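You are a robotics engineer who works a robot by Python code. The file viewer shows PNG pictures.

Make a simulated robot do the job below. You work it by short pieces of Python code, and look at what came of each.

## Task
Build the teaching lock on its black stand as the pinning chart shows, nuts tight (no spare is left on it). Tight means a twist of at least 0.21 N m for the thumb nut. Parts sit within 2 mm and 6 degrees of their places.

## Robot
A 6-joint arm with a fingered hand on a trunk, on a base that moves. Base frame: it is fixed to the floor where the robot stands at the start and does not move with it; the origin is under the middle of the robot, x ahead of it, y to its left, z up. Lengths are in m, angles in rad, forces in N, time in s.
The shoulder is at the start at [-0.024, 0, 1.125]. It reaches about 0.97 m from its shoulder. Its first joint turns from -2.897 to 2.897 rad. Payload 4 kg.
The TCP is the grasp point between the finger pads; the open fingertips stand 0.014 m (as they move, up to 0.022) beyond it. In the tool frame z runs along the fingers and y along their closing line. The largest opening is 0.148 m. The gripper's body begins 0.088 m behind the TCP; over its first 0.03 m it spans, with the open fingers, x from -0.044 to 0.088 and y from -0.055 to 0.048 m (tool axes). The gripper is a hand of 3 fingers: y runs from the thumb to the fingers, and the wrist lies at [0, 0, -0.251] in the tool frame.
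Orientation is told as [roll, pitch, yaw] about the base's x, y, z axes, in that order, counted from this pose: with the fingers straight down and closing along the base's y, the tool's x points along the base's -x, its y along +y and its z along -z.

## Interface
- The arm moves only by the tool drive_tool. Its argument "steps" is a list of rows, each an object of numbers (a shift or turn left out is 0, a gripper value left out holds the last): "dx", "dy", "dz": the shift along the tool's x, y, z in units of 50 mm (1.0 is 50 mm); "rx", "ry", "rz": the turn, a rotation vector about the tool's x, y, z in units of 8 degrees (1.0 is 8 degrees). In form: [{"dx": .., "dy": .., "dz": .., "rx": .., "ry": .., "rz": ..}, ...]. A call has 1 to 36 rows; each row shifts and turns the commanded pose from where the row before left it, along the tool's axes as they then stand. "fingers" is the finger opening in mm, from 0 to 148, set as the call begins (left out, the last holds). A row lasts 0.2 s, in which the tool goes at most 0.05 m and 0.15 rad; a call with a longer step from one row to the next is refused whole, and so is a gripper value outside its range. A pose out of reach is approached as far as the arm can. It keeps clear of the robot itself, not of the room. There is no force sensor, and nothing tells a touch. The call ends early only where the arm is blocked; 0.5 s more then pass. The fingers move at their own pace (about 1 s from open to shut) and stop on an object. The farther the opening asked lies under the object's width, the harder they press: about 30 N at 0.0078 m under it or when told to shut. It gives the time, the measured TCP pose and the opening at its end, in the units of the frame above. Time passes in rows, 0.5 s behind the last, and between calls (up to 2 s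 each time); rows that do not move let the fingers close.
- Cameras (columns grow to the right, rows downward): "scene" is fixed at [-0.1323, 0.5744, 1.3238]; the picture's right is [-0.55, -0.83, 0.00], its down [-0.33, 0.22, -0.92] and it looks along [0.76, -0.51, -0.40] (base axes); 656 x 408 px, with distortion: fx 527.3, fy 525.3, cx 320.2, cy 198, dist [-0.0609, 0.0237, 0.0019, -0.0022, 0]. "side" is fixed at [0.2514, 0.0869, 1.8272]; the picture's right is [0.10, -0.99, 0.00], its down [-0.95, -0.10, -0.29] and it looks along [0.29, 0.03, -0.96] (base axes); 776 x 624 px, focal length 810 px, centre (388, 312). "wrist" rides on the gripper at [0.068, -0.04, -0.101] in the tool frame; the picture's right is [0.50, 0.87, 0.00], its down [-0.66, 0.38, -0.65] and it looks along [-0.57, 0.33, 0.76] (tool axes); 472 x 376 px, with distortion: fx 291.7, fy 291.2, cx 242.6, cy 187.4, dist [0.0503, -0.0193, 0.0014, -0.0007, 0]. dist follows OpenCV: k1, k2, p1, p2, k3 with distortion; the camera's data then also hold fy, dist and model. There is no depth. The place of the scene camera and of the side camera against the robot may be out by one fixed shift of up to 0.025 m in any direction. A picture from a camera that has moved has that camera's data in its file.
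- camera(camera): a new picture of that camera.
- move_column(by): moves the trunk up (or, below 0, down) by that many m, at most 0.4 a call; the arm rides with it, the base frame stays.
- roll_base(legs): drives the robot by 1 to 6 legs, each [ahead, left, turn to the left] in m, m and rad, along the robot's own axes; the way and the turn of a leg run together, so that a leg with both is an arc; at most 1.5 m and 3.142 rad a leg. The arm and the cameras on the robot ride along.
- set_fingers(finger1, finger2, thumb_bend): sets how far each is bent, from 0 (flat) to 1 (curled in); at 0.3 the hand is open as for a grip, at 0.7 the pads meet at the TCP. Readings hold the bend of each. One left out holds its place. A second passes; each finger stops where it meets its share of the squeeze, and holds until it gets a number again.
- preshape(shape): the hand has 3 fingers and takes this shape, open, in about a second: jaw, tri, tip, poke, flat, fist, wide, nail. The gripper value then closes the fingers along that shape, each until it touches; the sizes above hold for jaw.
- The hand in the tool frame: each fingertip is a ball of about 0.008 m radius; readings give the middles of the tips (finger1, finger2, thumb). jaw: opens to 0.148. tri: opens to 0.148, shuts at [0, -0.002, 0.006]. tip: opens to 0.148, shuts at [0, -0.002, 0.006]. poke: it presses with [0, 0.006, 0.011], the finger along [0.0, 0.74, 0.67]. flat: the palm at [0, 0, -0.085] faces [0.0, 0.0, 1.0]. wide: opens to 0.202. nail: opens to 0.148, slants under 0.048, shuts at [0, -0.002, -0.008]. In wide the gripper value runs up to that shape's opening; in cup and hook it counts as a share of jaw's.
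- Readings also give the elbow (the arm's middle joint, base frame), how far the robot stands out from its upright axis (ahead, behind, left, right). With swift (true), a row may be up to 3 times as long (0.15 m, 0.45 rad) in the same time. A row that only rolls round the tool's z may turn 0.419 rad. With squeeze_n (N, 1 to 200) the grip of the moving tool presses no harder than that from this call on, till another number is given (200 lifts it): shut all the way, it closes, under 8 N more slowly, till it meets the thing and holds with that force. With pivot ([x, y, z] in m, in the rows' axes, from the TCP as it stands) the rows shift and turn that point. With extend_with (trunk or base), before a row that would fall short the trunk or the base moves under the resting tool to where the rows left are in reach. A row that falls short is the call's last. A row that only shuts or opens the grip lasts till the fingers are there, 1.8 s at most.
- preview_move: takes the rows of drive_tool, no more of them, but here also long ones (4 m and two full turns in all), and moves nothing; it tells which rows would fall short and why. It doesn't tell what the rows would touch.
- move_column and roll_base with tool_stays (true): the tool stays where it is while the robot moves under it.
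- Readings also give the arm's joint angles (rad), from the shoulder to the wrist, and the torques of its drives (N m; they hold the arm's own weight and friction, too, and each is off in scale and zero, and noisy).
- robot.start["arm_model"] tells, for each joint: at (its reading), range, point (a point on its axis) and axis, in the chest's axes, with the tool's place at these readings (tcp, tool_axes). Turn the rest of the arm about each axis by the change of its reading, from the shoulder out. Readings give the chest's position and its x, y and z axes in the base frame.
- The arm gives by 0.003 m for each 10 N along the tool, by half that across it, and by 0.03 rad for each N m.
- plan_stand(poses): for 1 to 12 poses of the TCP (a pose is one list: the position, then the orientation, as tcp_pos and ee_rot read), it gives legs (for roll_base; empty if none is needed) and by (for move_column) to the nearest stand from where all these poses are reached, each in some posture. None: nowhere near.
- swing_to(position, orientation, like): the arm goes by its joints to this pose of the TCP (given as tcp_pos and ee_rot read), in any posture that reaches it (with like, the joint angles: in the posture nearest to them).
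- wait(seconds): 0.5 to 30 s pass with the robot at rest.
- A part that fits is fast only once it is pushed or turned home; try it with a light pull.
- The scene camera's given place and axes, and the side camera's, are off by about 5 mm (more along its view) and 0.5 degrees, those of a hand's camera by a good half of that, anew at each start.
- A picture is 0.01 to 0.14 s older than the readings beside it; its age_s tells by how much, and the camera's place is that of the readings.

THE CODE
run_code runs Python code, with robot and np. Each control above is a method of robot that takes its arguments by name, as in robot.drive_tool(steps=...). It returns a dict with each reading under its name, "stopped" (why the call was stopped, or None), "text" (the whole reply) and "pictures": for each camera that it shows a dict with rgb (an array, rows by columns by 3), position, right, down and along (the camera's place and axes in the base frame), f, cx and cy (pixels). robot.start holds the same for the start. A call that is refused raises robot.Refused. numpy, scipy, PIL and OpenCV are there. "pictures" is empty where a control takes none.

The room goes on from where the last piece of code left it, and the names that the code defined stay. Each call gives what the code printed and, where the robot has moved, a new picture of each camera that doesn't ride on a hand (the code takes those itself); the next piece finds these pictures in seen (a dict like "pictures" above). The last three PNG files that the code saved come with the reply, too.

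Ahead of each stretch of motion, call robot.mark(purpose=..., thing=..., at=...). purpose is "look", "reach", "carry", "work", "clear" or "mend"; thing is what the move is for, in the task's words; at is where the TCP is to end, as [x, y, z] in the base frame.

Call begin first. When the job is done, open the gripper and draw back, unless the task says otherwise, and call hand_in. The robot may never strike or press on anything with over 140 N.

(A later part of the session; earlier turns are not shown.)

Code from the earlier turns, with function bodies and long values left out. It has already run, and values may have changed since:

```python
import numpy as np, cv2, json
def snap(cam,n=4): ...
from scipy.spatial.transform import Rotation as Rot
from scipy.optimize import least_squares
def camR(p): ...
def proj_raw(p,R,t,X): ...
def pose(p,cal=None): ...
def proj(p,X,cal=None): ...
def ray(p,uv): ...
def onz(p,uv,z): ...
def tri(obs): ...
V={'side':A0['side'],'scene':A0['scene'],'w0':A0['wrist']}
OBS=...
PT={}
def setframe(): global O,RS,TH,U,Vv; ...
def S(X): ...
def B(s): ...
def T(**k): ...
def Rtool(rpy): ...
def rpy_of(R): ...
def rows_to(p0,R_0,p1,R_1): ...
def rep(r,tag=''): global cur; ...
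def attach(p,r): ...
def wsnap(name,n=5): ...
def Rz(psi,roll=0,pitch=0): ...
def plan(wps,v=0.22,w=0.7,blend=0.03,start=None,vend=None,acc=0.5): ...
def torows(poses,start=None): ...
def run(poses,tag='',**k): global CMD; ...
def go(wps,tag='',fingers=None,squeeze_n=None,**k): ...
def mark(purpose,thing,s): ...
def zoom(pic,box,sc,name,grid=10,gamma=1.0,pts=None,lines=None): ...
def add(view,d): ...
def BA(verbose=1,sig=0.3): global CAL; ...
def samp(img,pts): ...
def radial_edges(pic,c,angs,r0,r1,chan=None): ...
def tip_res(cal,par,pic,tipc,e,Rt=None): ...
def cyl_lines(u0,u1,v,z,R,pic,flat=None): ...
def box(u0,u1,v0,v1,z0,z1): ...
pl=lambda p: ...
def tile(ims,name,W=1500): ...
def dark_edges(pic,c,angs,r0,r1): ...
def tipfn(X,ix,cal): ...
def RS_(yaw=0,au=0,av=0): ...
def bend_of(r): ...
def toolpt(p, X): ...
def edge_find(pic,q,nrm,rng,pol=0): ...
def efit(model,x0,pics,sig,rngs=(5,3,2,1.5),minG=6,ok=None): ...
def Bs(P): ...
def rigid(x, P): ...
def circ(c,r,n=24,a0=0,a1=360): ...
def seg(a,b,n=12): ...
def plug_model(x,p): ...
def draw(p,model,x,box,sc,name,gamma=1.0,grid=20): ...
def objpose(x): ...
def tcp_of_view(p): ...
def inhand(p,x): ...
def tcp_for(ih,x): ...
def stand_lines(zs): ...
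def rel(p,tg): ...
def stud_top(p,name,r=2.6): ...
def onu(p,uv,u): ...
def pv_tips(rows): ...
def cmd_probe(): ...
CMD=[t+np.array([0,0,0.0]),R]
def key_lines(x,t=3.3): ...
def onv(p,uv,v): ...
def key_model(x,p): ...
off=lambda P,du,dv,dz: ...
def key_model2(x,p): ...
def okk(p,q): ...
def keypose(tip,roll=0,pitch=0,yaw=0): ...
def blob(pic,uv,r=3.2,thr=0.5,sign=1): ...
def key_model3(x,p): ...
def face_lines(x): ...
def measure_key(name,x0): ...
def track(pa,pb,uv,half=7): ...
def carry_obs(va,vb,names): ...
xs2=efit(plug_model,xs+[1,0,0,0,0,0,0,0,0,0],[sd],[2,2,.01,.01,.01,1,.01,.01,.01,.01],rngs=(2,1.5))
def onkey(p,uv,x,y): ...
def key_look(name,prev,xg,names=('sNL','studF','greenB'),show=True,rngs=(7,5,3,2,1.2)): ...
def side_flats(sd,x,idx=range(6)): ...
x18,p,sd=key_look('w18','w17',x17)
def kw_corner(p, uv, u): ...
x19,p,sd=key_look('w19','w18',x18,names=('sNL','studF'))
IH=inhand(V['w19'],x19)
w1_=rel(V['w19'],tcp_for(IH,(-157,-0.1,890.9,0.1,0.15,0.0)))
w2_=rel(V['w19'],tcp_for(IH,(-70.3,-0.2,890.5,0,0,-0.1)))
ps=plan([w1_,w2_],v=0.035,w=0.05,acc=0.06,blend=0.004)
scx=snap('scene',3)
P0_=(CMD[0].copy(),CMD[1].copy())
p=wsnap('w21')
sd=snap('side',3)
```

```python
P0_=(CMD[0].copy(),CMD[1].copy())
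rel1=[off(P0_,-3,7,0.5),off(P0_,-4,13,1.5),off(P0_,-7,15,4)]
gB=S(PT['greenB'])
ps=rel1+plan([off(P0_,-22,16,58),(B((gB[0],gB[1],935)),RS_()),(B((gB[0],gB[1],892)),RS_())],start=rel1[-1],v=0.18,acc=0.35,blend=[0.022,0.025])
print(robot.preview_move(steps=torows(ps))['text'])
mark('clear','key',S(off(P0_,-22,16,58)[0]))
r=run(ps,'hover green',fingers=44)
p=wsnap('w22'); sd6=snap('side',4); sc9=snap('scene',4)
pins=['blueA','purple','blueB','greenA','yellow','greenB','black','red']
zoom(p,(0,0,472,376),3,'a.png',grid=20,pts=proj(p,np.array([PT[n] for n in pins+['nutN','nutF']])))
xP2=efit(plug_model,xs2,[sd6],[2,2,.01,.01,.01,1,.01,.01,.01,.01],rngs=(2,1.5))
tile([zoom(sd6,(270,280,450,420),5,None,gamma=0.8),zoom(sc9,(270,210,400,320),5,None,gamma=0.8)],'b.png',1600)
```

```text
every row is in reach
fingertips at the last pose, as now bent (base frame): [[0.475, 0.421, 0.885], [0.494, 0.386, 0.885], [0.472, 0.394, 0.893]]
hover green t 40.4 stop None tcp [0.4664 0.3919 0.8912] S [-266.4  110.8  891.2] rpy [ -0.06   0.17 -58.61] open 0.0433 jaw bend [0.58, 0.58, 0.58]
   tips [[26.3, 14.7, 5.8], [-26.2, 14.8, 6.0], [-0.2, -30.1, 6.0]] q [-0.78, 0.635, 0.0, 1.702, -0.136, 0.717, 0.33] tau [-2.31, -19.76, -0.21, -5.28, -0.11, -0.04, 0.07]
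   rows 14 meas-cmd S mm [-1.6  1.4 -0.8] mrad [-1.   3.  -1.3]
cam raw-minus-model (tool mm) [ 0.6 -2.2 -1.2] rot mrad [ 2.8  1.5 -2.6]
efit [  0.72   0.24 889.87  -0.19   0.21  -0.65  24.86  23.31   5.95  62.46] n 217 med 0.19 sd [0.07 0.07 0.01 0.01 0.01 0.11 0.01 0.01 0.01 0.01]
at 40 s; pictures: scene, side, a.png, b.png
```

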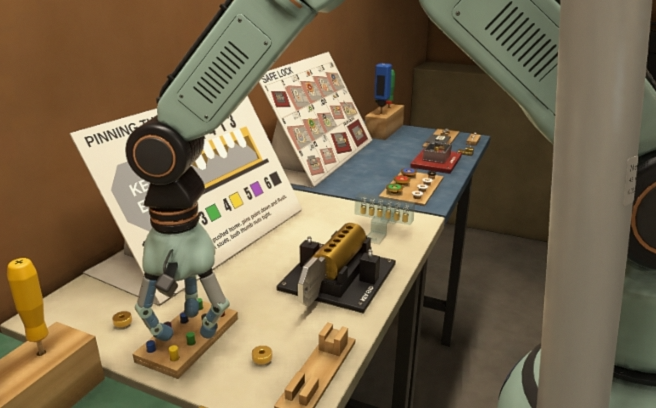

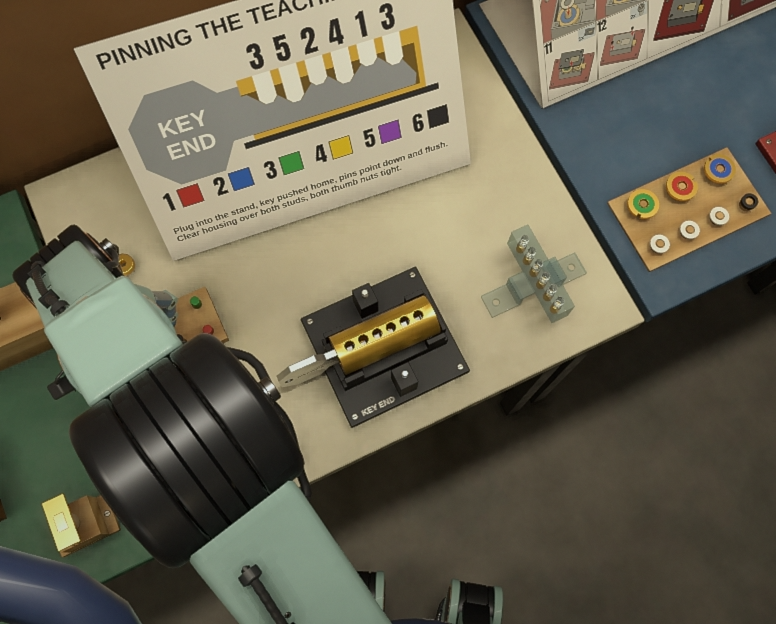

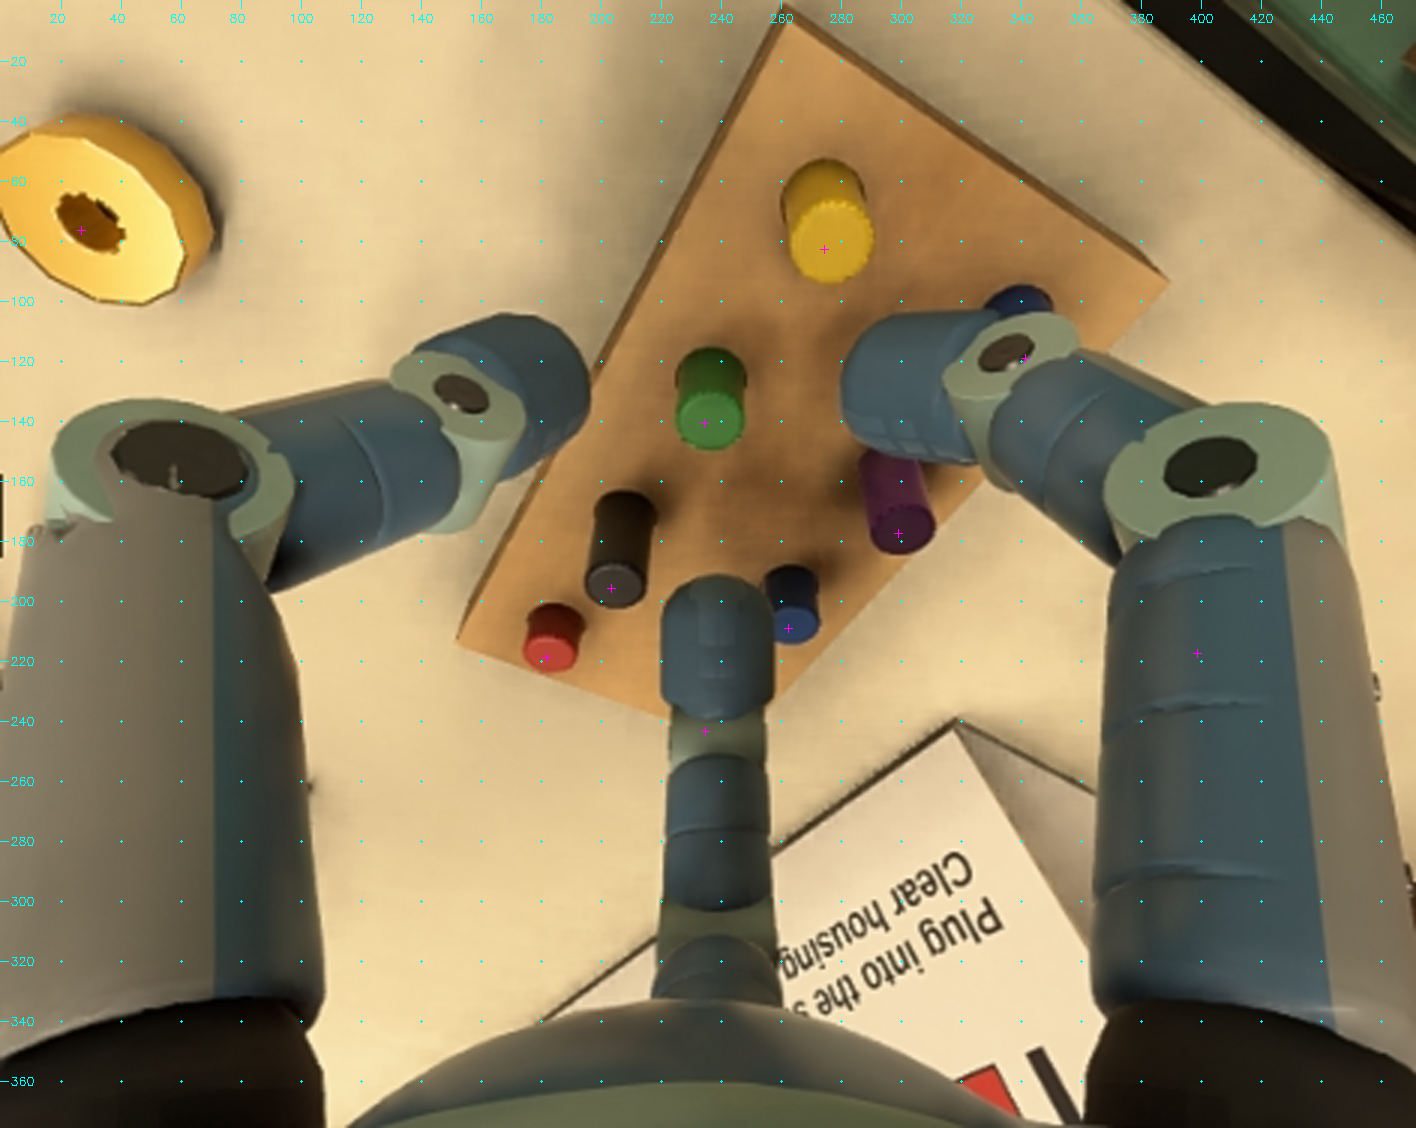

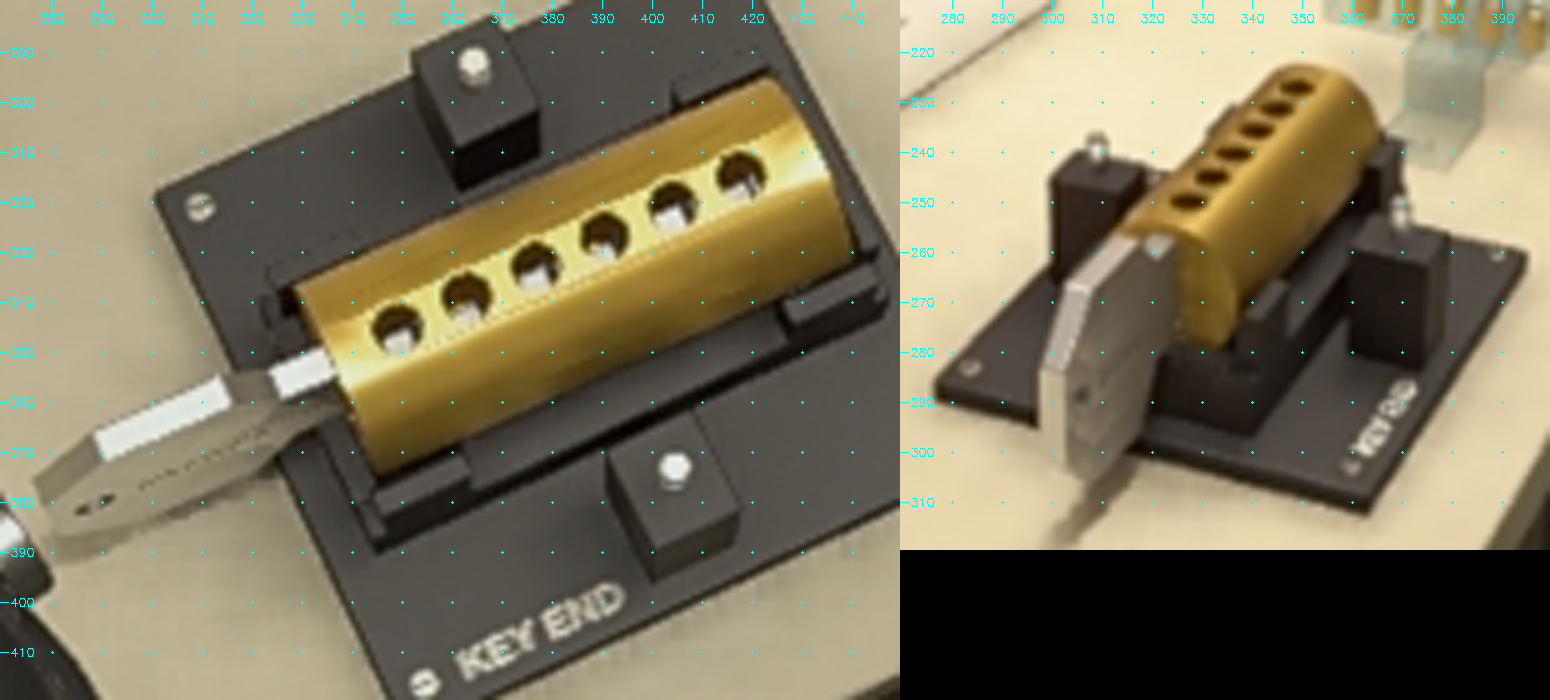

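```python
for v in ['w14','w15','w16','w17','w18','w19']:
    for n in OBS: OBS[n].pop(v,None)
def obs_circle(p,X,r,guess=None,rngs=(4,2.5,1.5),mask=None,minG=5):
    """image place of the middle of a level circle (radius r mm) near base point X"""
    C=X+circ((0,0,0),r,40)/1000; q0=proj(p,C); c0=proj(p,X)[0]
    t=np.roll(q0,-1,0)-np.roll(q0,1,0); t/=np.linalg.norm(t,axis=1,keepdims=True); n=np.c_[t[:,1],-t[:,0]]
    d=np.zeros(2) if guess is None else np.array(guess,float)-c0; sc=0
    for rng in rngs:
        q=c0+(q0-c0)*(1+sc)+d; o,g=edge_find(p,q,n,rng); m=(g>minG)&(np.abs(o)<rng-0.2)
        if mask is not None: m&=mask(q)
        e=q+o[:,None]*n
        s=least_squares(lambda y:np.r_[((c0+(q0-c0)*(1+y[2])+y[:2]-e)*n).sum(1)[m],y[2]*15],np.r_[d,sc],loss='cauchy',f_scale=0.4); d,sc=s.x[:2],s.x[2]
    return c0+d,r*(1+sc),np.median(np.abs(s.fun)),m.sum()
p=V['w22']
for n,g in dict(yellow=(276.3,80.0),greenB=(236.3,139.8),black=(204.6,194.7),red=(183.0,217.3),purple=(299.7,175.7),blueB=(263.3,208)).items():
    c,r_,e,k=obs_circle(p,PT[n],5.9,g,rngs=(2,1.5)); print(n,c,round(r_,2),round(e,2),k); add('w22',{n:tuple(c)})
add('w22',dict(trFL=(389.3,93.2),trNR=(151.7,213.7),nutN=(29.7,73.8),chartL=(318.0,239.3)))
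BA(2)
print('true tcp',S(tcp_of_view(p)[0]),'cmd',S(CMD[0]))
print('greenB in tool',toolpt(p,PT['greenB']))
```

```text
yellow [276.8385  80.5963] 5.8 0.25 40
greenB [236.2591 140.2459] 5.82 0.2 39
black [204.5912 195.3018] 5.67 0.19 37
red [182.7632 217.9809] 5.85 0.21 38
purple [300.527  176.1965] 5.91 0.1 38
blueB [264.0034 208.2694] 5.5 0.19 32
frame [0.5111 0.1068 0.    ] [31.4868 31.5055]
cost 69.17442307222572 {'side': array([  4.1,  -0.2, -11.4,   6.2,   7.4,  -0.7]), 'scene': array([  1.1, -10.4,   8.6,  -0.6,   3.7,   0.7]), 'wrist': array([ 1.7,  1.5, -1.3, -3.1,  4. ,  1.3])} sd wrist [0.4 0.4 0.6 1.3 1.3 1.3]
w0 tcp corr [-0.4 -0.4  0.1] [-0.4  0.7 -0.8] rms 0.16 max 0.5
w1 tcp corr [0.2 0.1 0.3] [-0.3 -1.2 -0.5] rms 0.14 max 0.5
w2 tcp corr [ 0.3 -1.1  0.2] [-0.8  1.   1.9] rms 0.35 max 0.9
w3 tcp corr [-0.8  0.1  0.1] [-0.   0.   0.9] rms 0.11 max 0.3
w5 tcp corr [0.5 0.7 0.3] [ 0.5 -1.3 -0.3] rms 0.1 max 0.2
w6 tcp corr [ 0.   0.2 -0.8] [-1.1 -0.4 -0.7] rms 0.13 max 0.2
w7 tcp corr [-0.2  0.9 -0.3] [1.5 1.4 1.7] rms 0.18 max 0.3
w8 tcp corr [0.9 0.8 0.4] [ 0.7 -1.5 -1.2] rms 0.31 max 0.8
w11 tcp corr [-0.4  0.4  0.4] [ 1.5 -0.5 -0.4] rms 0.16 max 0.3
w12 tcp corr [-0.3 -1.  -0.7] [-0.5 -0.7 -0.6] rms 0.16 max 0.3
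w13 tcp corr [-0.4 -0.  -0.4] [ 0.1  2.4 -0.3] rms 0.12 max 0.2
w22 tcp corr [ 0.7 -0.6  0.2] [ 0.1 -0.4  1.6] rms 0.18 max 0.4
sFL [-72.7  67.7 849.1] [0.4 0.4 0.5] {}
sFR [ 72.7  67.8 849.1] [0.5 0.5 0.6] {}
sNL [-72.7 -67.7 849.2] [0.4 0.5 0.5] {'w8': [0.8, 0.2]}
sNR [ 72.7 -67.8 849.1] [0.5 0.5 0.6] {}
studF [  0.   55.7 903.7] [0.4 0.4 0.5] {}
studN [ -0.2 -55.6 904. ] [0.4 0.4 0.5] {}
blueA [-300.6  149.7  864.2] [0.7 0.6 0.8] {}
purple [-264.9  149.6  871.3] [0.6 0.5 0.7] {}
blueB [-228.9  149.8  864.3] [0.6 0.5 0.7] {}
greenA [-193.   149.6  866.6] [0.6 0.5 0.7] {}
yellow [-300.8  109.6  869.3] [0.6 0.5 0.8] {}
greenB [-264.8  109.7  866.4] [0.6 0.5 0.6] {}
black [-229.   109.7  874. ] [0.6 0.5 0.6] {}
red [-193.   109.6  862. ] [0.5 0.5 0.6] {}
nutF [-259.7  243.7  851.7] [0.7 0.6 0.7] {}
nutN [-239.1   11.6  851.6] [0.5 0.5 0.6] {}
h1 [143.3 106.  882.2] [0.5 0.4 0.7] {}
h2 [161.3 105.9 882.2] [0.5 0.5 0.7] {}
h3 [179.2 105.9 882.2] [0.5 0.5 0.7] {}
h4 [197.3 105.9 882.2] [0.6 0.5 0.7] {}
h5 [215.1 105.7 882.3] [0.6 0.5 0.7] {}
h6 [232.9 105.7 882.3] [0.6 0.5 0.7] {}
hoL [155.1 -10.  840.5] [1.  0.5 2.1] {}
hoR [267.7  -9.9 839.8] [1.2 0.7 1.9] {}
chartL [-200.1  223.6  839.5] [0.7 0.6 0.7] {}
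chartR [217.5 181.1 839.5] [0.8 0.6 0.8] {'w2': [0.9, -0.8]}
trNL [-318.2   91.9  851.8] [0.6 0.6 0.7] {}
trNR [-175.3   92.2  851.8] [0.5 0.5 0.6] {}
trFL [-318.7  167.3  851.8] [0.7 0.6 0.7] {}
trFR [-175.3  167.5  851.8] [0.6 0.6 0.7] {}
true tcp [-265.8074  110.2414  891.4107] cmd [-264.8967  109.3947  892.    ]
greenB in tool [-1.0536 -0.4871 25.0032]
at 40 s; pictures: none, as the robot has not moved
```

```python
gB=S(PT['greenB'])
mark('reach','green pin 3',(gB[0],gB[1],868.3))
e=rel(p,(B((gB[0],gB[1],868.3)),RS_())); e=(e[0],RS_())
r=go([off(e,0,0,10),e],'down green',fingers=22,v=0.04,acc=0.12,blend=0.004)
p=wsnap('w23'); scx=snap('scene',4)
zoom(p,(140,60,360,260),6,'a.png',grid=20,pts=proj(p,np.array([PT[n] for n in pins])),gamma=0.8)
zoom(scx,(130,270,250,380),10,'b.png',gamma=0.8,pts=proj(scx,p['tcp']+p['tips']@p['Rt'].T))
```

```text
down green t 41.9 stop None tcp [0.4669 0.3893 0.8708] S [-264.   109.9  870.8] rpy [ -0.06   0.17 -58.61] open 0.0214 jaw bend [0.65, 0.65, 0.64]
   tips [[16.1, 8.7, 6.7], [-16.4, 9.6, 5.6], [-0.4, -19.9, 6.4]] q [-0.773, 0.672, 0.0, 1.707, -0.143, 0.672, 0.33] tau [-1.38, -18.88, 0.33, -4.11, -0.08, -0.16, 0.0]
   rows 5 meas-cmd S mm [-0.1  1.   1.9] mrad [-1.   3.  -1.9]
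cam raw-minus-model (tool mm) [ 0.5 -0.9 -0.3] rot mrad [ 1.1  0.8 -4.3]
at 42 s; pictures: scene, side, a.png, b.png
```

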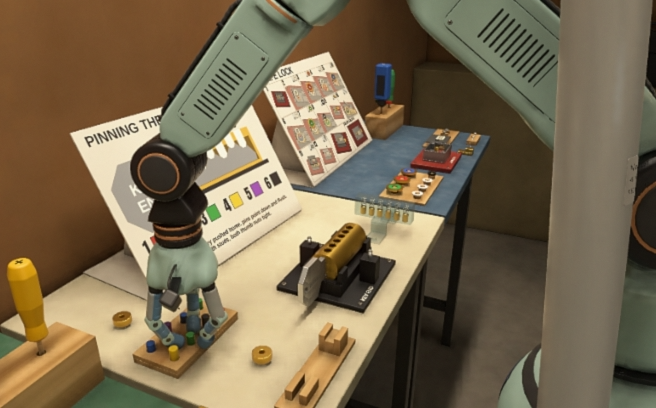

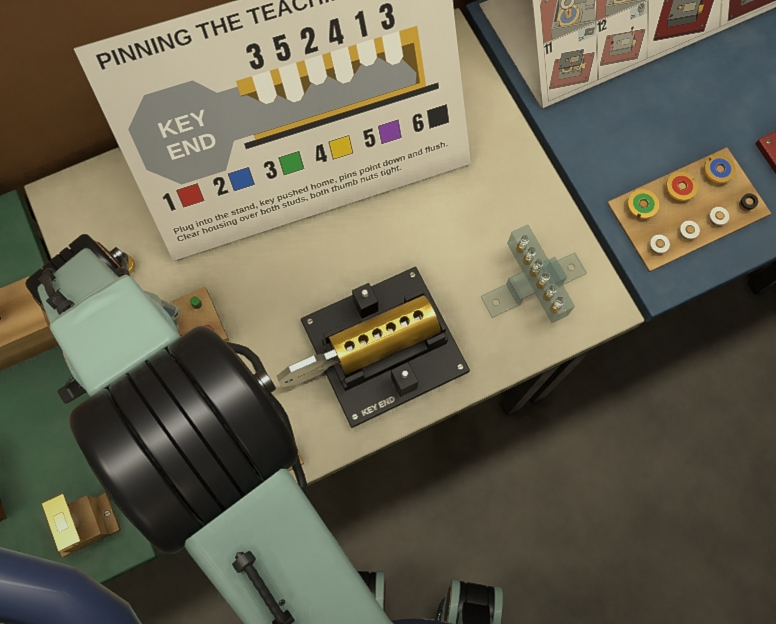

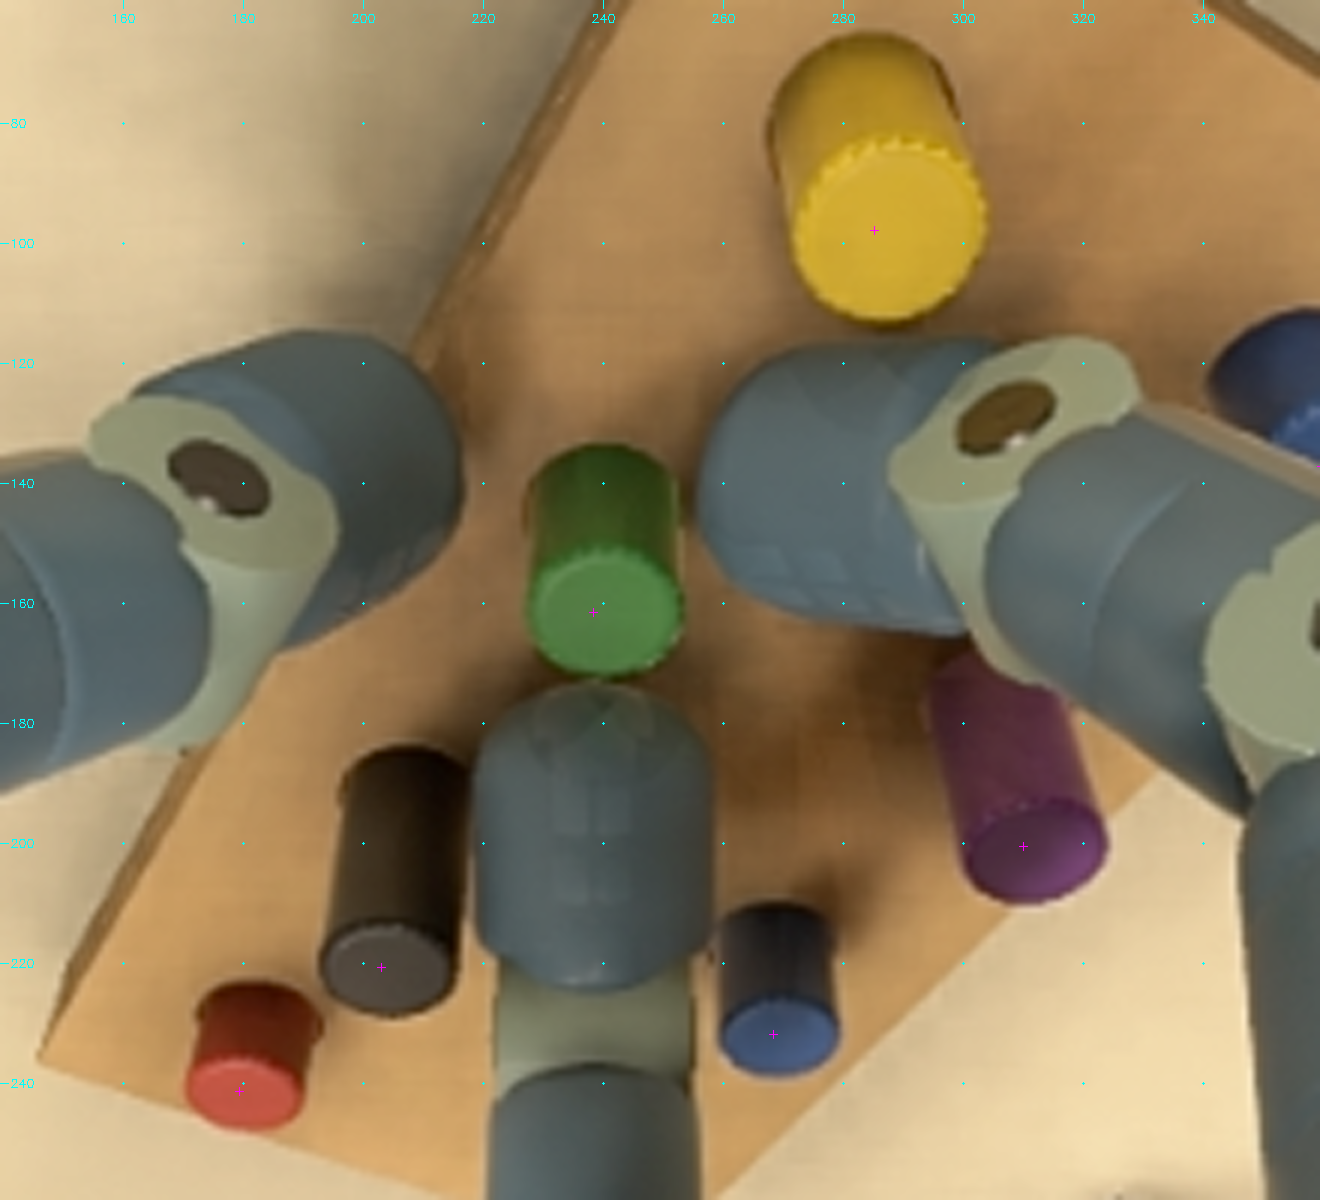

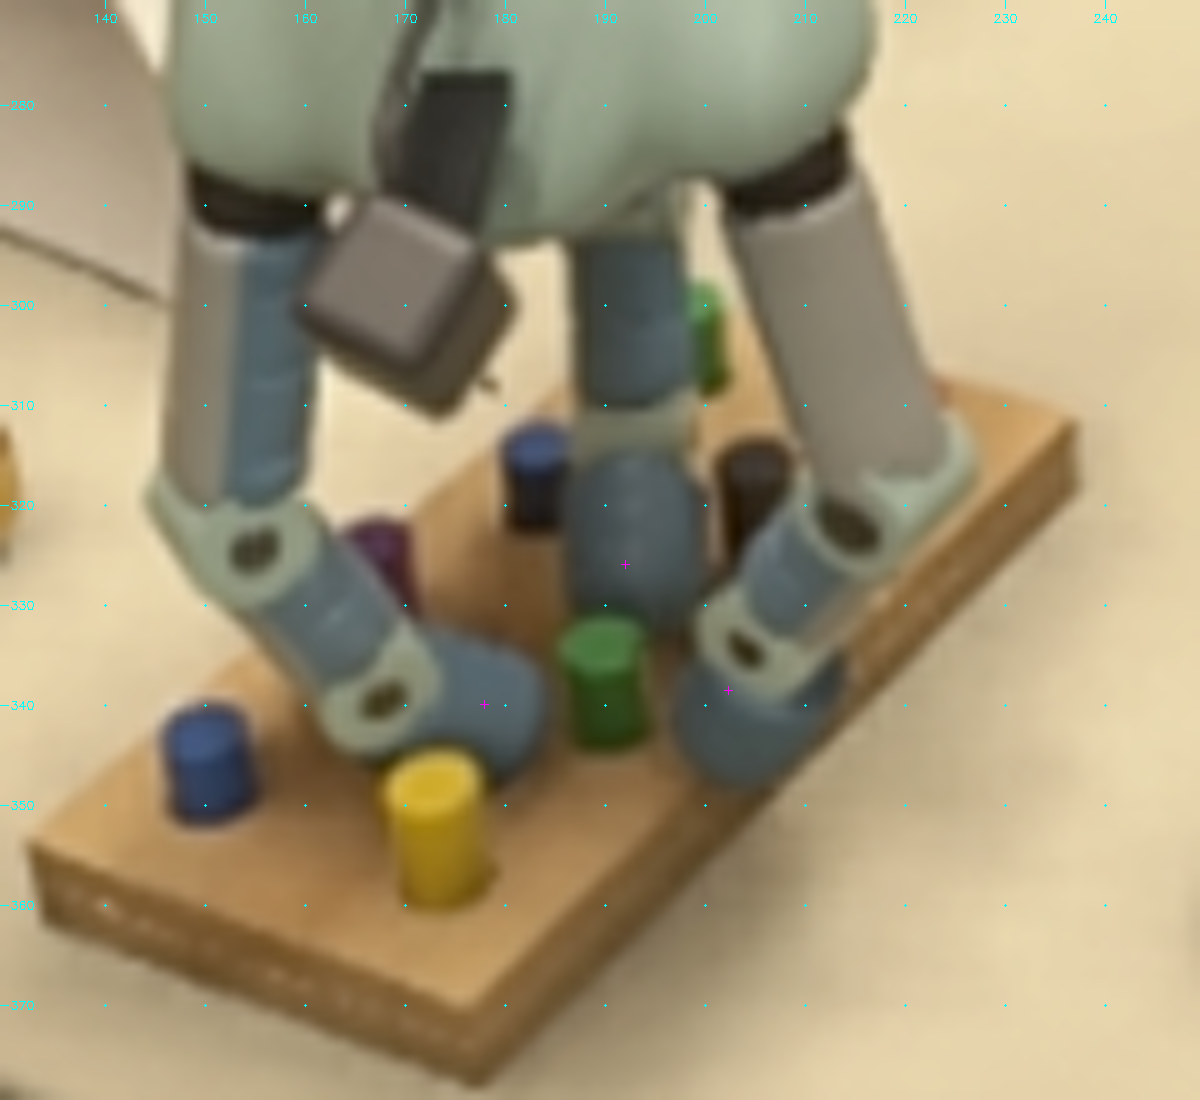

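```python
def locate(p,obs,sp_=0.8,sr_=0.002):
    """correct one wrist view's pose from known points: obs = {name or point: uv}"""
    X=np.array([PT[n] for n in obs]); uv=np.array(list(obs.values())); lever=p['position']-p['tcp']
    def f(d):
        p['d']=d; return np.r_[((proj(p,X)-uv)/0.3).ravel(),(d[:3]-np.cross(d[3:],lever))/(sp_/1000),d[3:]/sr_]
    s=least_squares(f,np.zeros(6),x_scale=0.001,loss='soft_l1',f_scale=2); f(s.x)
    t,R=tcp_of_view(p)
    print('locate res',np.round(np.abs(proj(p,X)-uv).max(),2),'true tcp',np.round(S(t),2),'true-cmd',np.round(S(t)-S(CMD[0]),2),'rot',np.round(Rot.from_matrix(R@CMD[1].T).as_rotvec()@RS*1000,1))
def pin_obs(p,names):
    o={}
    for n in names:
        c,r_,e,k=obs_circle(p,PT[n],5.85,None,rngs=(4,2.5,1.5))
        print('  ',n,np.round(c-proj(p,PT[n])[0],1),round(r_,2),round(e,2),k)
        if e<0.45 and k>=22 and abs(r_-5.8)<0.4: o[n]=c
    return o
o=pin_obs(p,['yellow','greenB','black','red','purple','blueB']); locate(p,o)
print(toolpt(p,PT['greenB']))
```

```text
yellow [2.4 0.4] 5.84 0.21 40
   greenB [1.5 0.5] 5.73 0.27 38
   black [1. 1.] 5.7 0.25 38
   red [0.8 0.9] 5.82 0.12 38
   purple [1.9 0.9] 5.92 0.17 36
   blueB [1.1 1.1] 5.61 0.14 38
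locate res 0.17 true tcp [-263.41  109.42  869.89] true-cmd [0.5  0.54 1.  ] rot [-1.2  3.2 -1. ]
[1.3981 0.3112 3.4915]
at 42 s; pictures: none, as the robot has not moved
```

```python
P0_=(CMD[0].copy(),CMD[1].copy())
e=off(P0_,-1.2,0.2,-1.8)
r=run([e,e,e],'grip green',fingers=0.0,squeeze_n=6.0)
p=wsnap('w24')
o=pin_obs(p,['yellow','black','red','purple','blueB']); locate(p,o)
zoom(p,(140,60,360,260),6,'a.png',grid=20,pts=proj(p,np.array([PT[n] for n in pins])),gamma=0.8)
```

```text
grip green t 43.0 stop None tcp [0.4653 0.3903 0.8698] S [-265.7  109.   869.8] rpy [  0.     0.23 -58.44] open 0.008 jaw bend [0.68, 0.68, 0.68]
   tips [[10.0, 5.8, 5.8], [-10.3, 6.4, 6.1], [0.4, -11.3, 5.7]] q [-0.775, 0.674, 0.0, 1.707, -0.145, 0.672, 0.333] tau [-1.96, -15.37, 0.32, -3.78, 0.2, -0.09, -0.02]
   rows 3 meas-cmd S mm [-0.6 -0.   2.7] mrad [-0.   4.   1.1]
cam raw-minus-model (tool mm) [ 0.6 -0.6 -0.3] rot mrad [-0.6 -2.3 -2.3]
   yellow [ 0.9 -3.7] 5.91 0.22 40
   black [ 0.2 -1.9] 5.71 0.22 37
   red [ 0.4 -1.7] 5.91 0.17 37
   purple [ 0.8 -2.5] 6.02 0.14 34
   blueB [ 0.3 -1.7] 5.66 0.19 37
locate res 0.21 true tcp [-264.46  109.49  870.08] true-cmd [0.65 0.41 2.99] rot [0.2 4.3 0.8]
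at 43 s; pictures: scene, side, a.png
```

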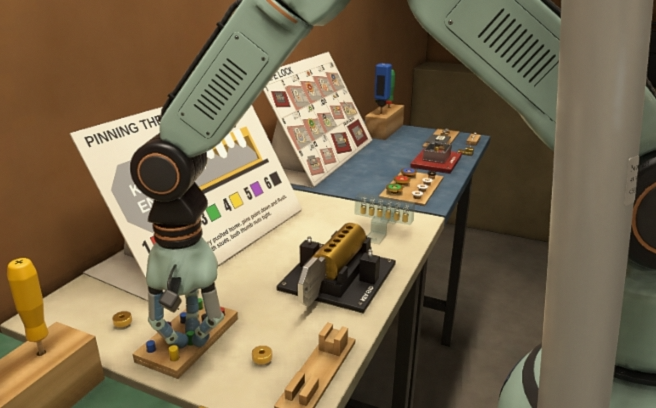

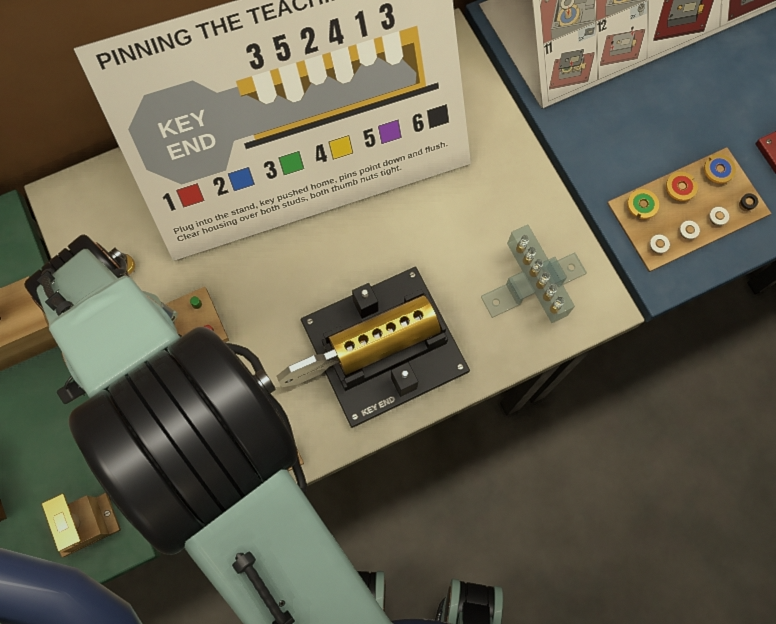

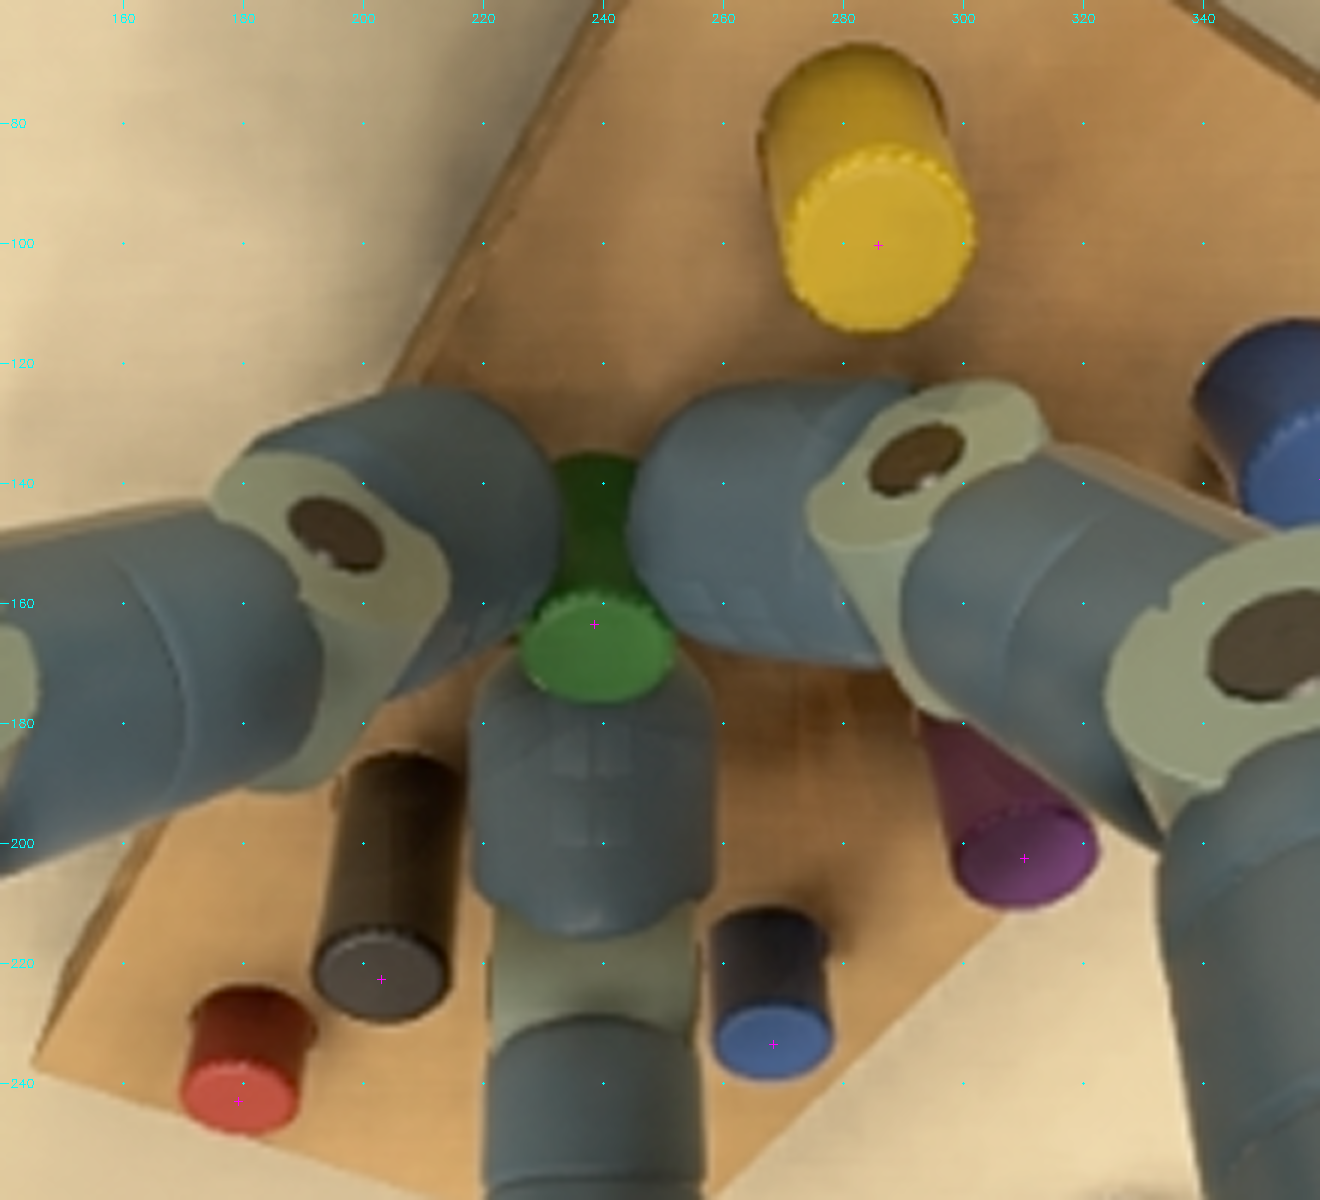

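```python
xP2=efit(plug_model,np.r_[xP2[:2],890.4,xP2[3:]],[sd6,sc9],[2,2,1,.01,.01,1,.01,.01,.01,.01],rngs=(2,1.5))
def hole(i,x=None): return S(rigid(xP2 if x is None else x,[(-46.5+18*i,0,23.6)]))[0]
h=hole(0); print(h)
P0_=(CMD[0].copy(),CMD[1].copy())
lift=[off(P0_,0,0,3),off(P0_,0,0,8),off(P0_,0,0,16)]
ps=lift+plan([off(P0_,0,0,70),(B((h[0]-15,h[1]+8,968)),RS_()),(B((h[0],h[1],h[2]+30)),RS_())],start=lift[-1],v=0.18,acc=0.35,blend=[0.03,0.015])
mark('carry','green pin 3',(h[0],h[1],h[2]+18))
r=run(ps,'green over hole 1')
p=wsnap('w25'); scx=snap('scene',4)
zoom(p,(0,0,472,376),3,'a.png',grid=20,pts=proj(p,np.array([PT[n] for n in ('sFL','sFR','sNL','sNR','studF','studN')])),lines=[S(l) for l in plug_model(xP2,p)[:6]])
tile([zoom(p,(190,90,290,210),8,None,gamma=0.7),zoom(scx,(300,205,360,275),10,None,gamma=0.8)],'b.png')
```

```text
efit [  0.58  -0.14 890.92  -0.19   0.21  -0.76  24.86  23.31   5.95  62.46] n 460 med 0.16 sd [0.08 0.07 0.11 0.01 0.01 0.09 0.01 0.01 0.01 0.01]
[-45.8294   0.5529 914.6865]
green over hole 1 t 46.4 stop None tcp [0.4883 0.144  0.9435] S [-43.6  -0.  943.5] rpy [ -0.11   0.23 -58.44] open 0.0087 jaw bend [0.68, 0.68, 0.67]
   tips [[10.0, 5.8, 5.8], [-10.3, 6.4, 6.1], [-0.2, -11.3, 5.3]] q [-0.309, 0.293, 0.0, 2.094, -0.063, 0.632, -0.194] tau [-1.31, -14.63, -0.17, -5.15, -0.09, 0.05, 0.01]
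   rows 15 meas-cmd S mm [ 2.2 -0.6 -1.2] mrad [-2.   4.   1.1]
cam raw-minus-model (tool mm) [ 0.2  0.1 -0.4] rot mrad [ 2.5 -0.3 -0.4]
at 46 s; pictures: scene, side, a.png, b.png
```

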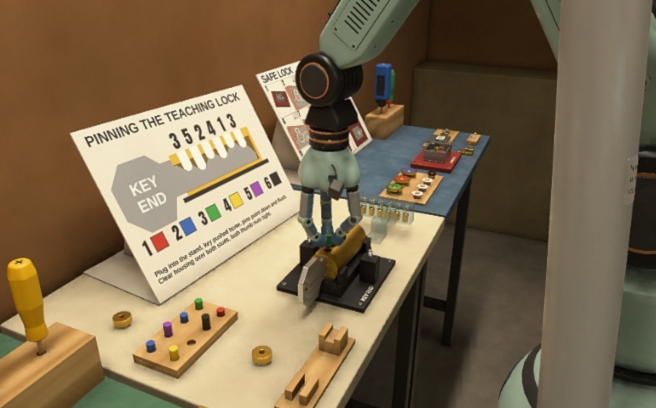

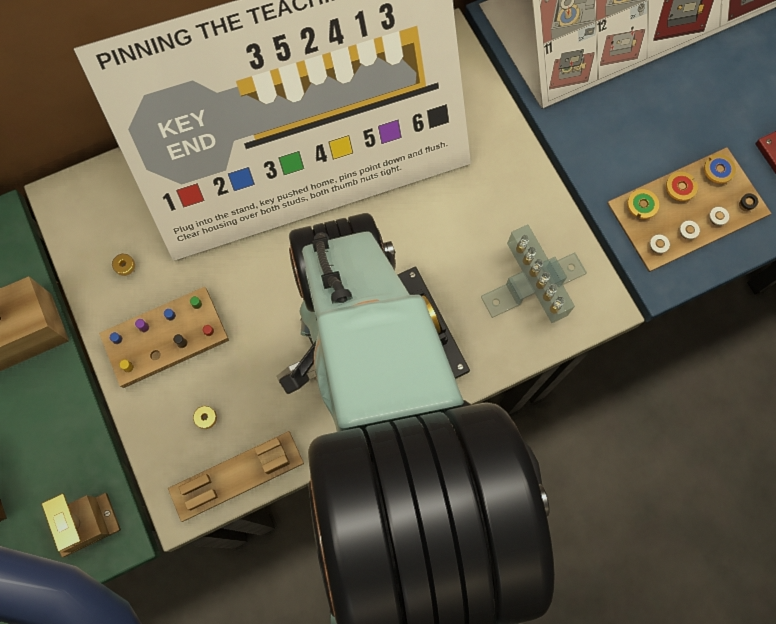

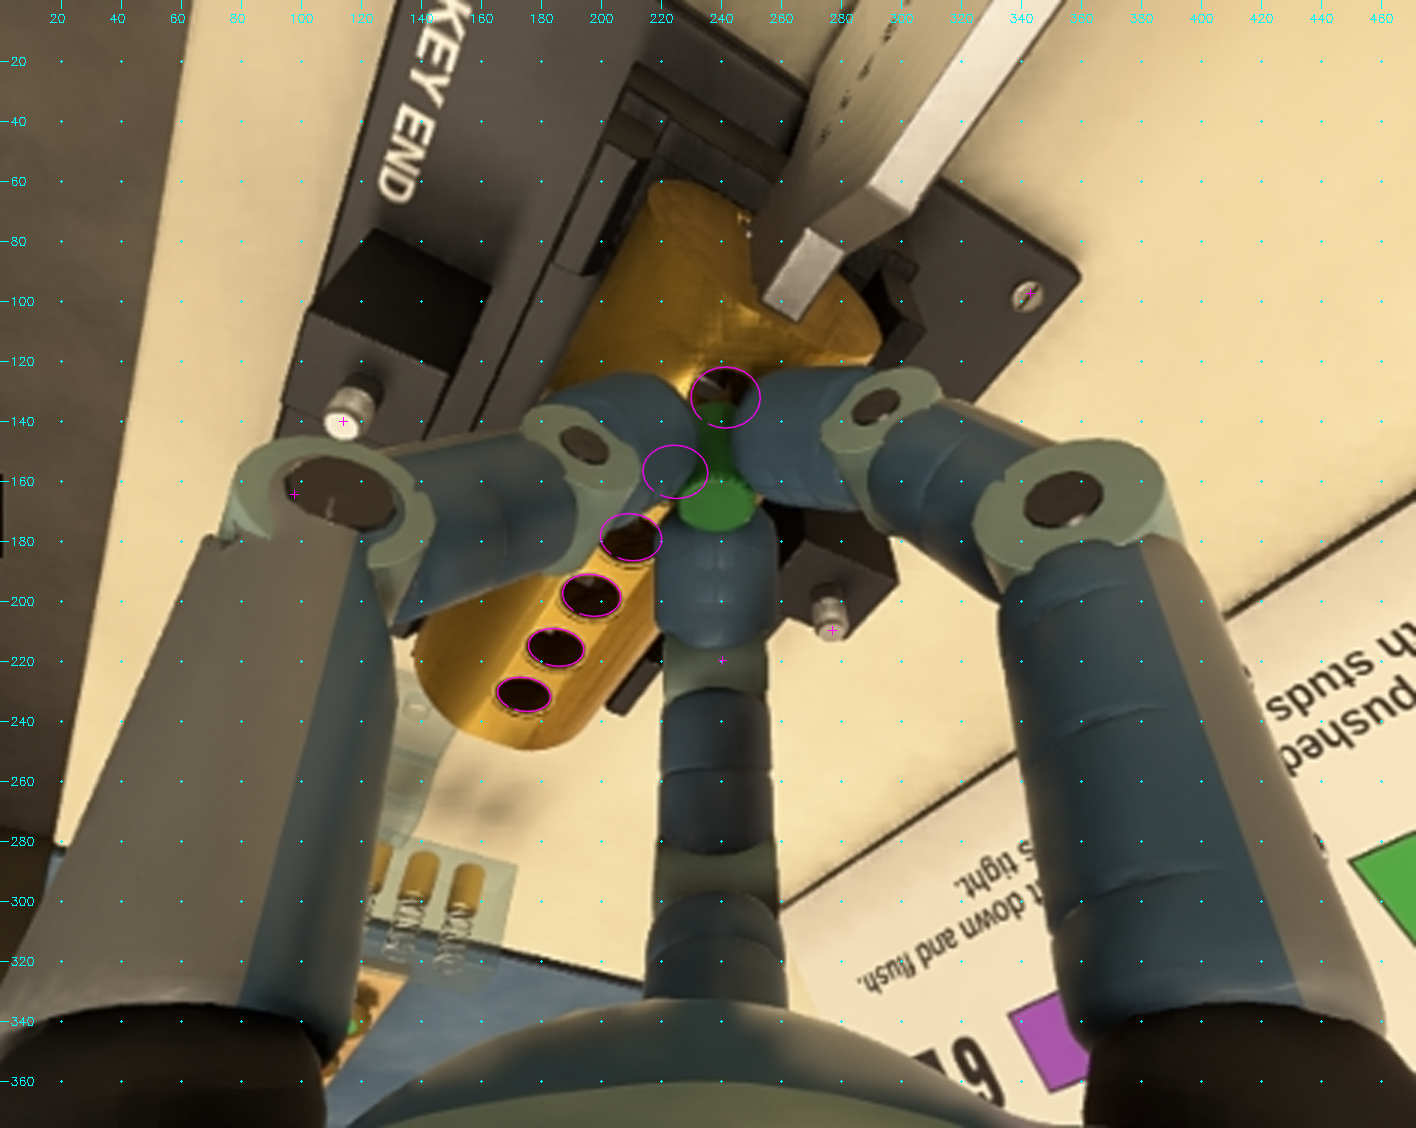

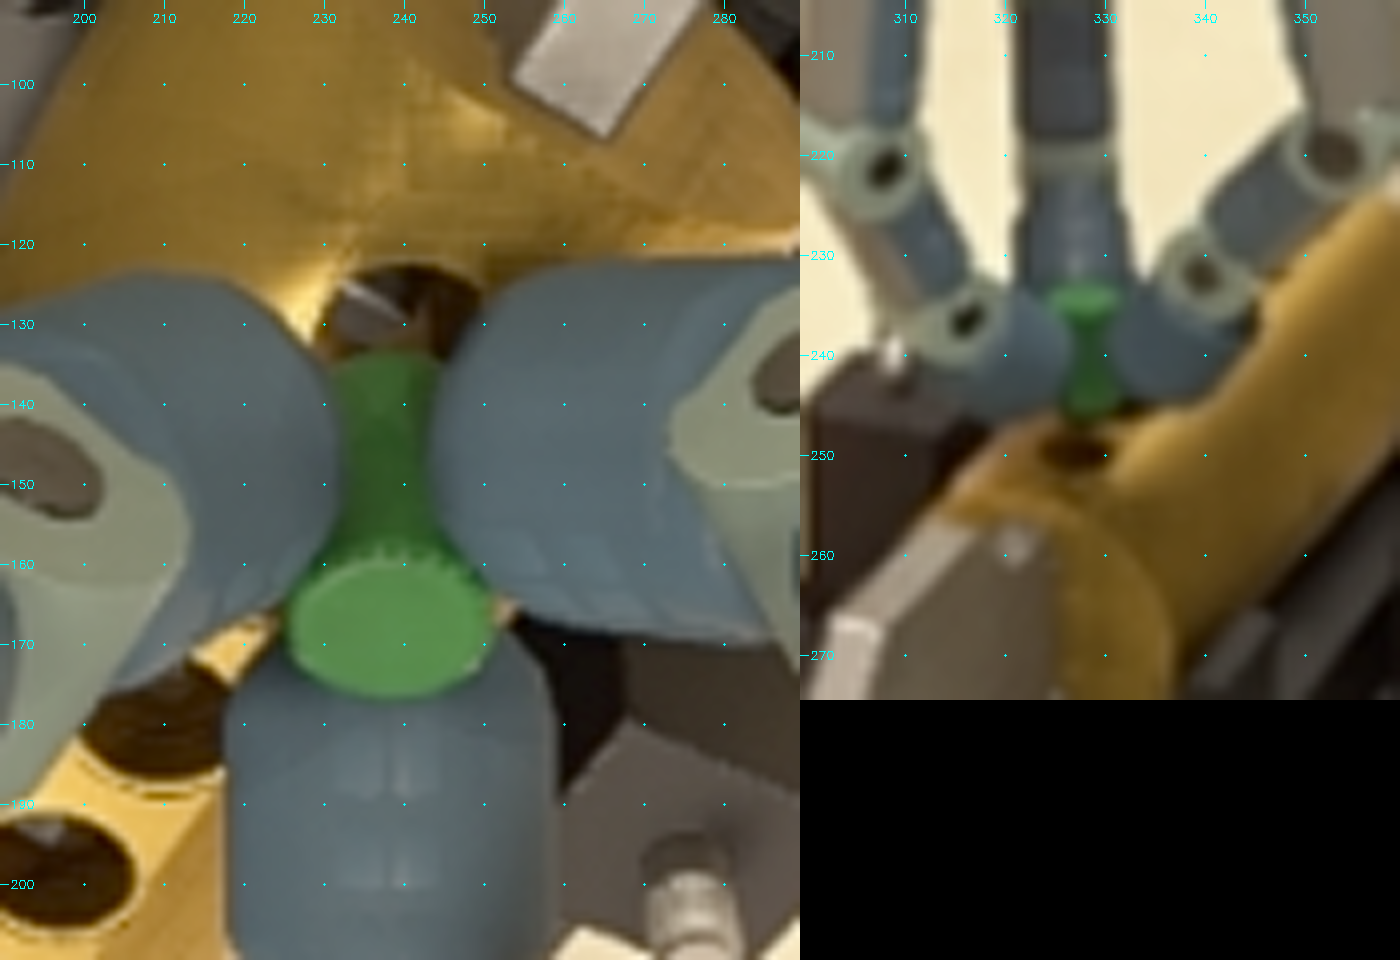

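```python
def stand_obs(p,names=('studN','studF','sFL','sFR','sNL','sNR')):
    o={}
    for n in names:
        c0=proj(p,PT[n])[0]
        if not(8<c0[0]<464 and 8<c0[1]<368): continue
        r0=2.55 if n.startswith('stud') else 3.9
        c,r_,e,k=obs_circle(p,PT[n],r0,None,rngs=(3,2,1.2))
        print('  ',n,np.round(c,1),np.round(c-c0,1),round(r_,2),round(e,2),k)
        if e<0.45 and k>=25 and abs(r_/r0-1)<0.17: o[n]=c
    return o
o=stand_obs(p,('studN','studF','sFL')); locate(p,o)
def holes_model(x,p): return [rigid(x,circ((-46.5+18*i,0,23.32),6.37,24)) for i in HI]
HI=[3,4,5]
xw=efit(holes_model,xP2[:6],[p],[1,1,.3,.01,.01,.3],rngs=(2,1.5))
PL={'red':17.2,'blue':19.7,'green':22.1,'yellow':24.5,'purple':27.0}
def pin_pts(x,p,P):
    # x: top middle in the tool frame (mm), lean about tool x and y (deg)
    t,R=tcp_of_view(p); Rp_=Rot.from_euler('xy',x[3:5],degrees=True).as_matrix()
    return t+((np.asarray(P,float)@Rp_.T+x[:3])/1000)@R.T
def fit_pin(p,col,ztop,show=True):
    L_=PL[col]
    def m(x,p): return [pin_pts(x,p,circ((0,0,0),5.85,40)),pin_pts(x,p,circ((0,0,L_-3.3),6.0,10,-52,-8))]
    best=None
    for lean in (0,10):
        a=np.radians(lean); x=np.array([-0.866*(10-ztop)*a,0.5*(10-ztop)*a,ztop,lean*0.5,lean*0.866])
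        for rng in (5,3,2,1.5):
            Ls=m(x,p); q=[];n=[]
            for l in Ls:
                a_=proj(p,l); t=np.gradient(a_,axis=0); t/=np.linalg.norm(t,axis=1,keepdims=True); q.append(a_); n.append(np.c_[t[:,1],-t[:,0]])
            q=np.vstack(q);n=np.vstack(n); o_,g=edge_find(p,q,n,rng); ok=(g>3)&(np.abs(o_)<rng-.2); e=q+o_[:,None]*n
            def f(y):
                Rp_=Rot.from_euler('xy',y[3:5],degrees=True).as_matrix(); c=y[:3]+Rp_[:,2]*(10-y[2])
                return np.r_[((proj(p,np.vstack(m(y,p)))-e)*n).sum(1)[ok]/0.5,c[:2]/0.4,(y[2]-ztop)/1.0,y[3:5]/15]
            s=least_squares(f,x,loss='cauchy',f_scale=1.5); x=s.x
        sc_=s.cost+3*(len(ok)-ok.sum())
        if best is None or sc_<best[0]: best=(sc_,x,ok.sum())
    x=best[1]; tip=pin_pts(x,p,[(0,0,L_)])[0]; top=pin_pts(x,p,[(0,0,0)])[0]
    print('pin',np.round(x,2),'cost',round(best[0],1),best[2],'tip S',np.round(S(tip),2),'top S',np.round(S(top),2))
    if show: zoom(p,(195,105,285,195),10,'a.png',gamma=0.7,lines=[S(l) for l in m(x,p)]+[S(pin_pts(x,p,circ((0,0,L_),2.8,20)))]+[S(l) for l in plug_model(xP2,p)[:6]])
    return x,S(tip),S(top)
xpin,tip,top=fit_pin(p,'green',3.6)
print('hole',hole(0),hole(0,xw))
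zoom(scx,(310,220,350,260),20,'b.png',gamma=0.8,grid=5,lines=[S(pin_pts(xpin,p,circ((0,0,z),r,20))) for z,r in((0,6),(18.8,6),(22.1,2.8))])
```

```text
studN [113.3 141.6] [-0.6  1.5] 2.93 0.12 40
   studF [277.9 210.5] [0.8 0.9] 3.49 0.36 40
   sFL [342.1  98.4] [-0.8  1. ] 3.55 0.14 40
locate res 0.09 true tcp [-44.41  -0.01 943.18] true-cmd [ 1.42 -0.56 -1.51] rot [-1.5  4.4  0.5]
efit [  0.87   0.14 889.98  -0.19   0.21  -0.79] n 71 med 0.2 sd [0.53 0.19 0.52 0.01 0.01 0.2 ]
pin [ 0.74  0.16 -0.19  8.54  9.62] cost 41.3 44 tip S [-48.9   -3.16 921.84] top S [-45.15   0.15 943.37]
hole [-45.8294   0.5529 914.6865] [-45.5405   0.8639 913.7523]
at 46 s; pictures: a.png, b.png
```

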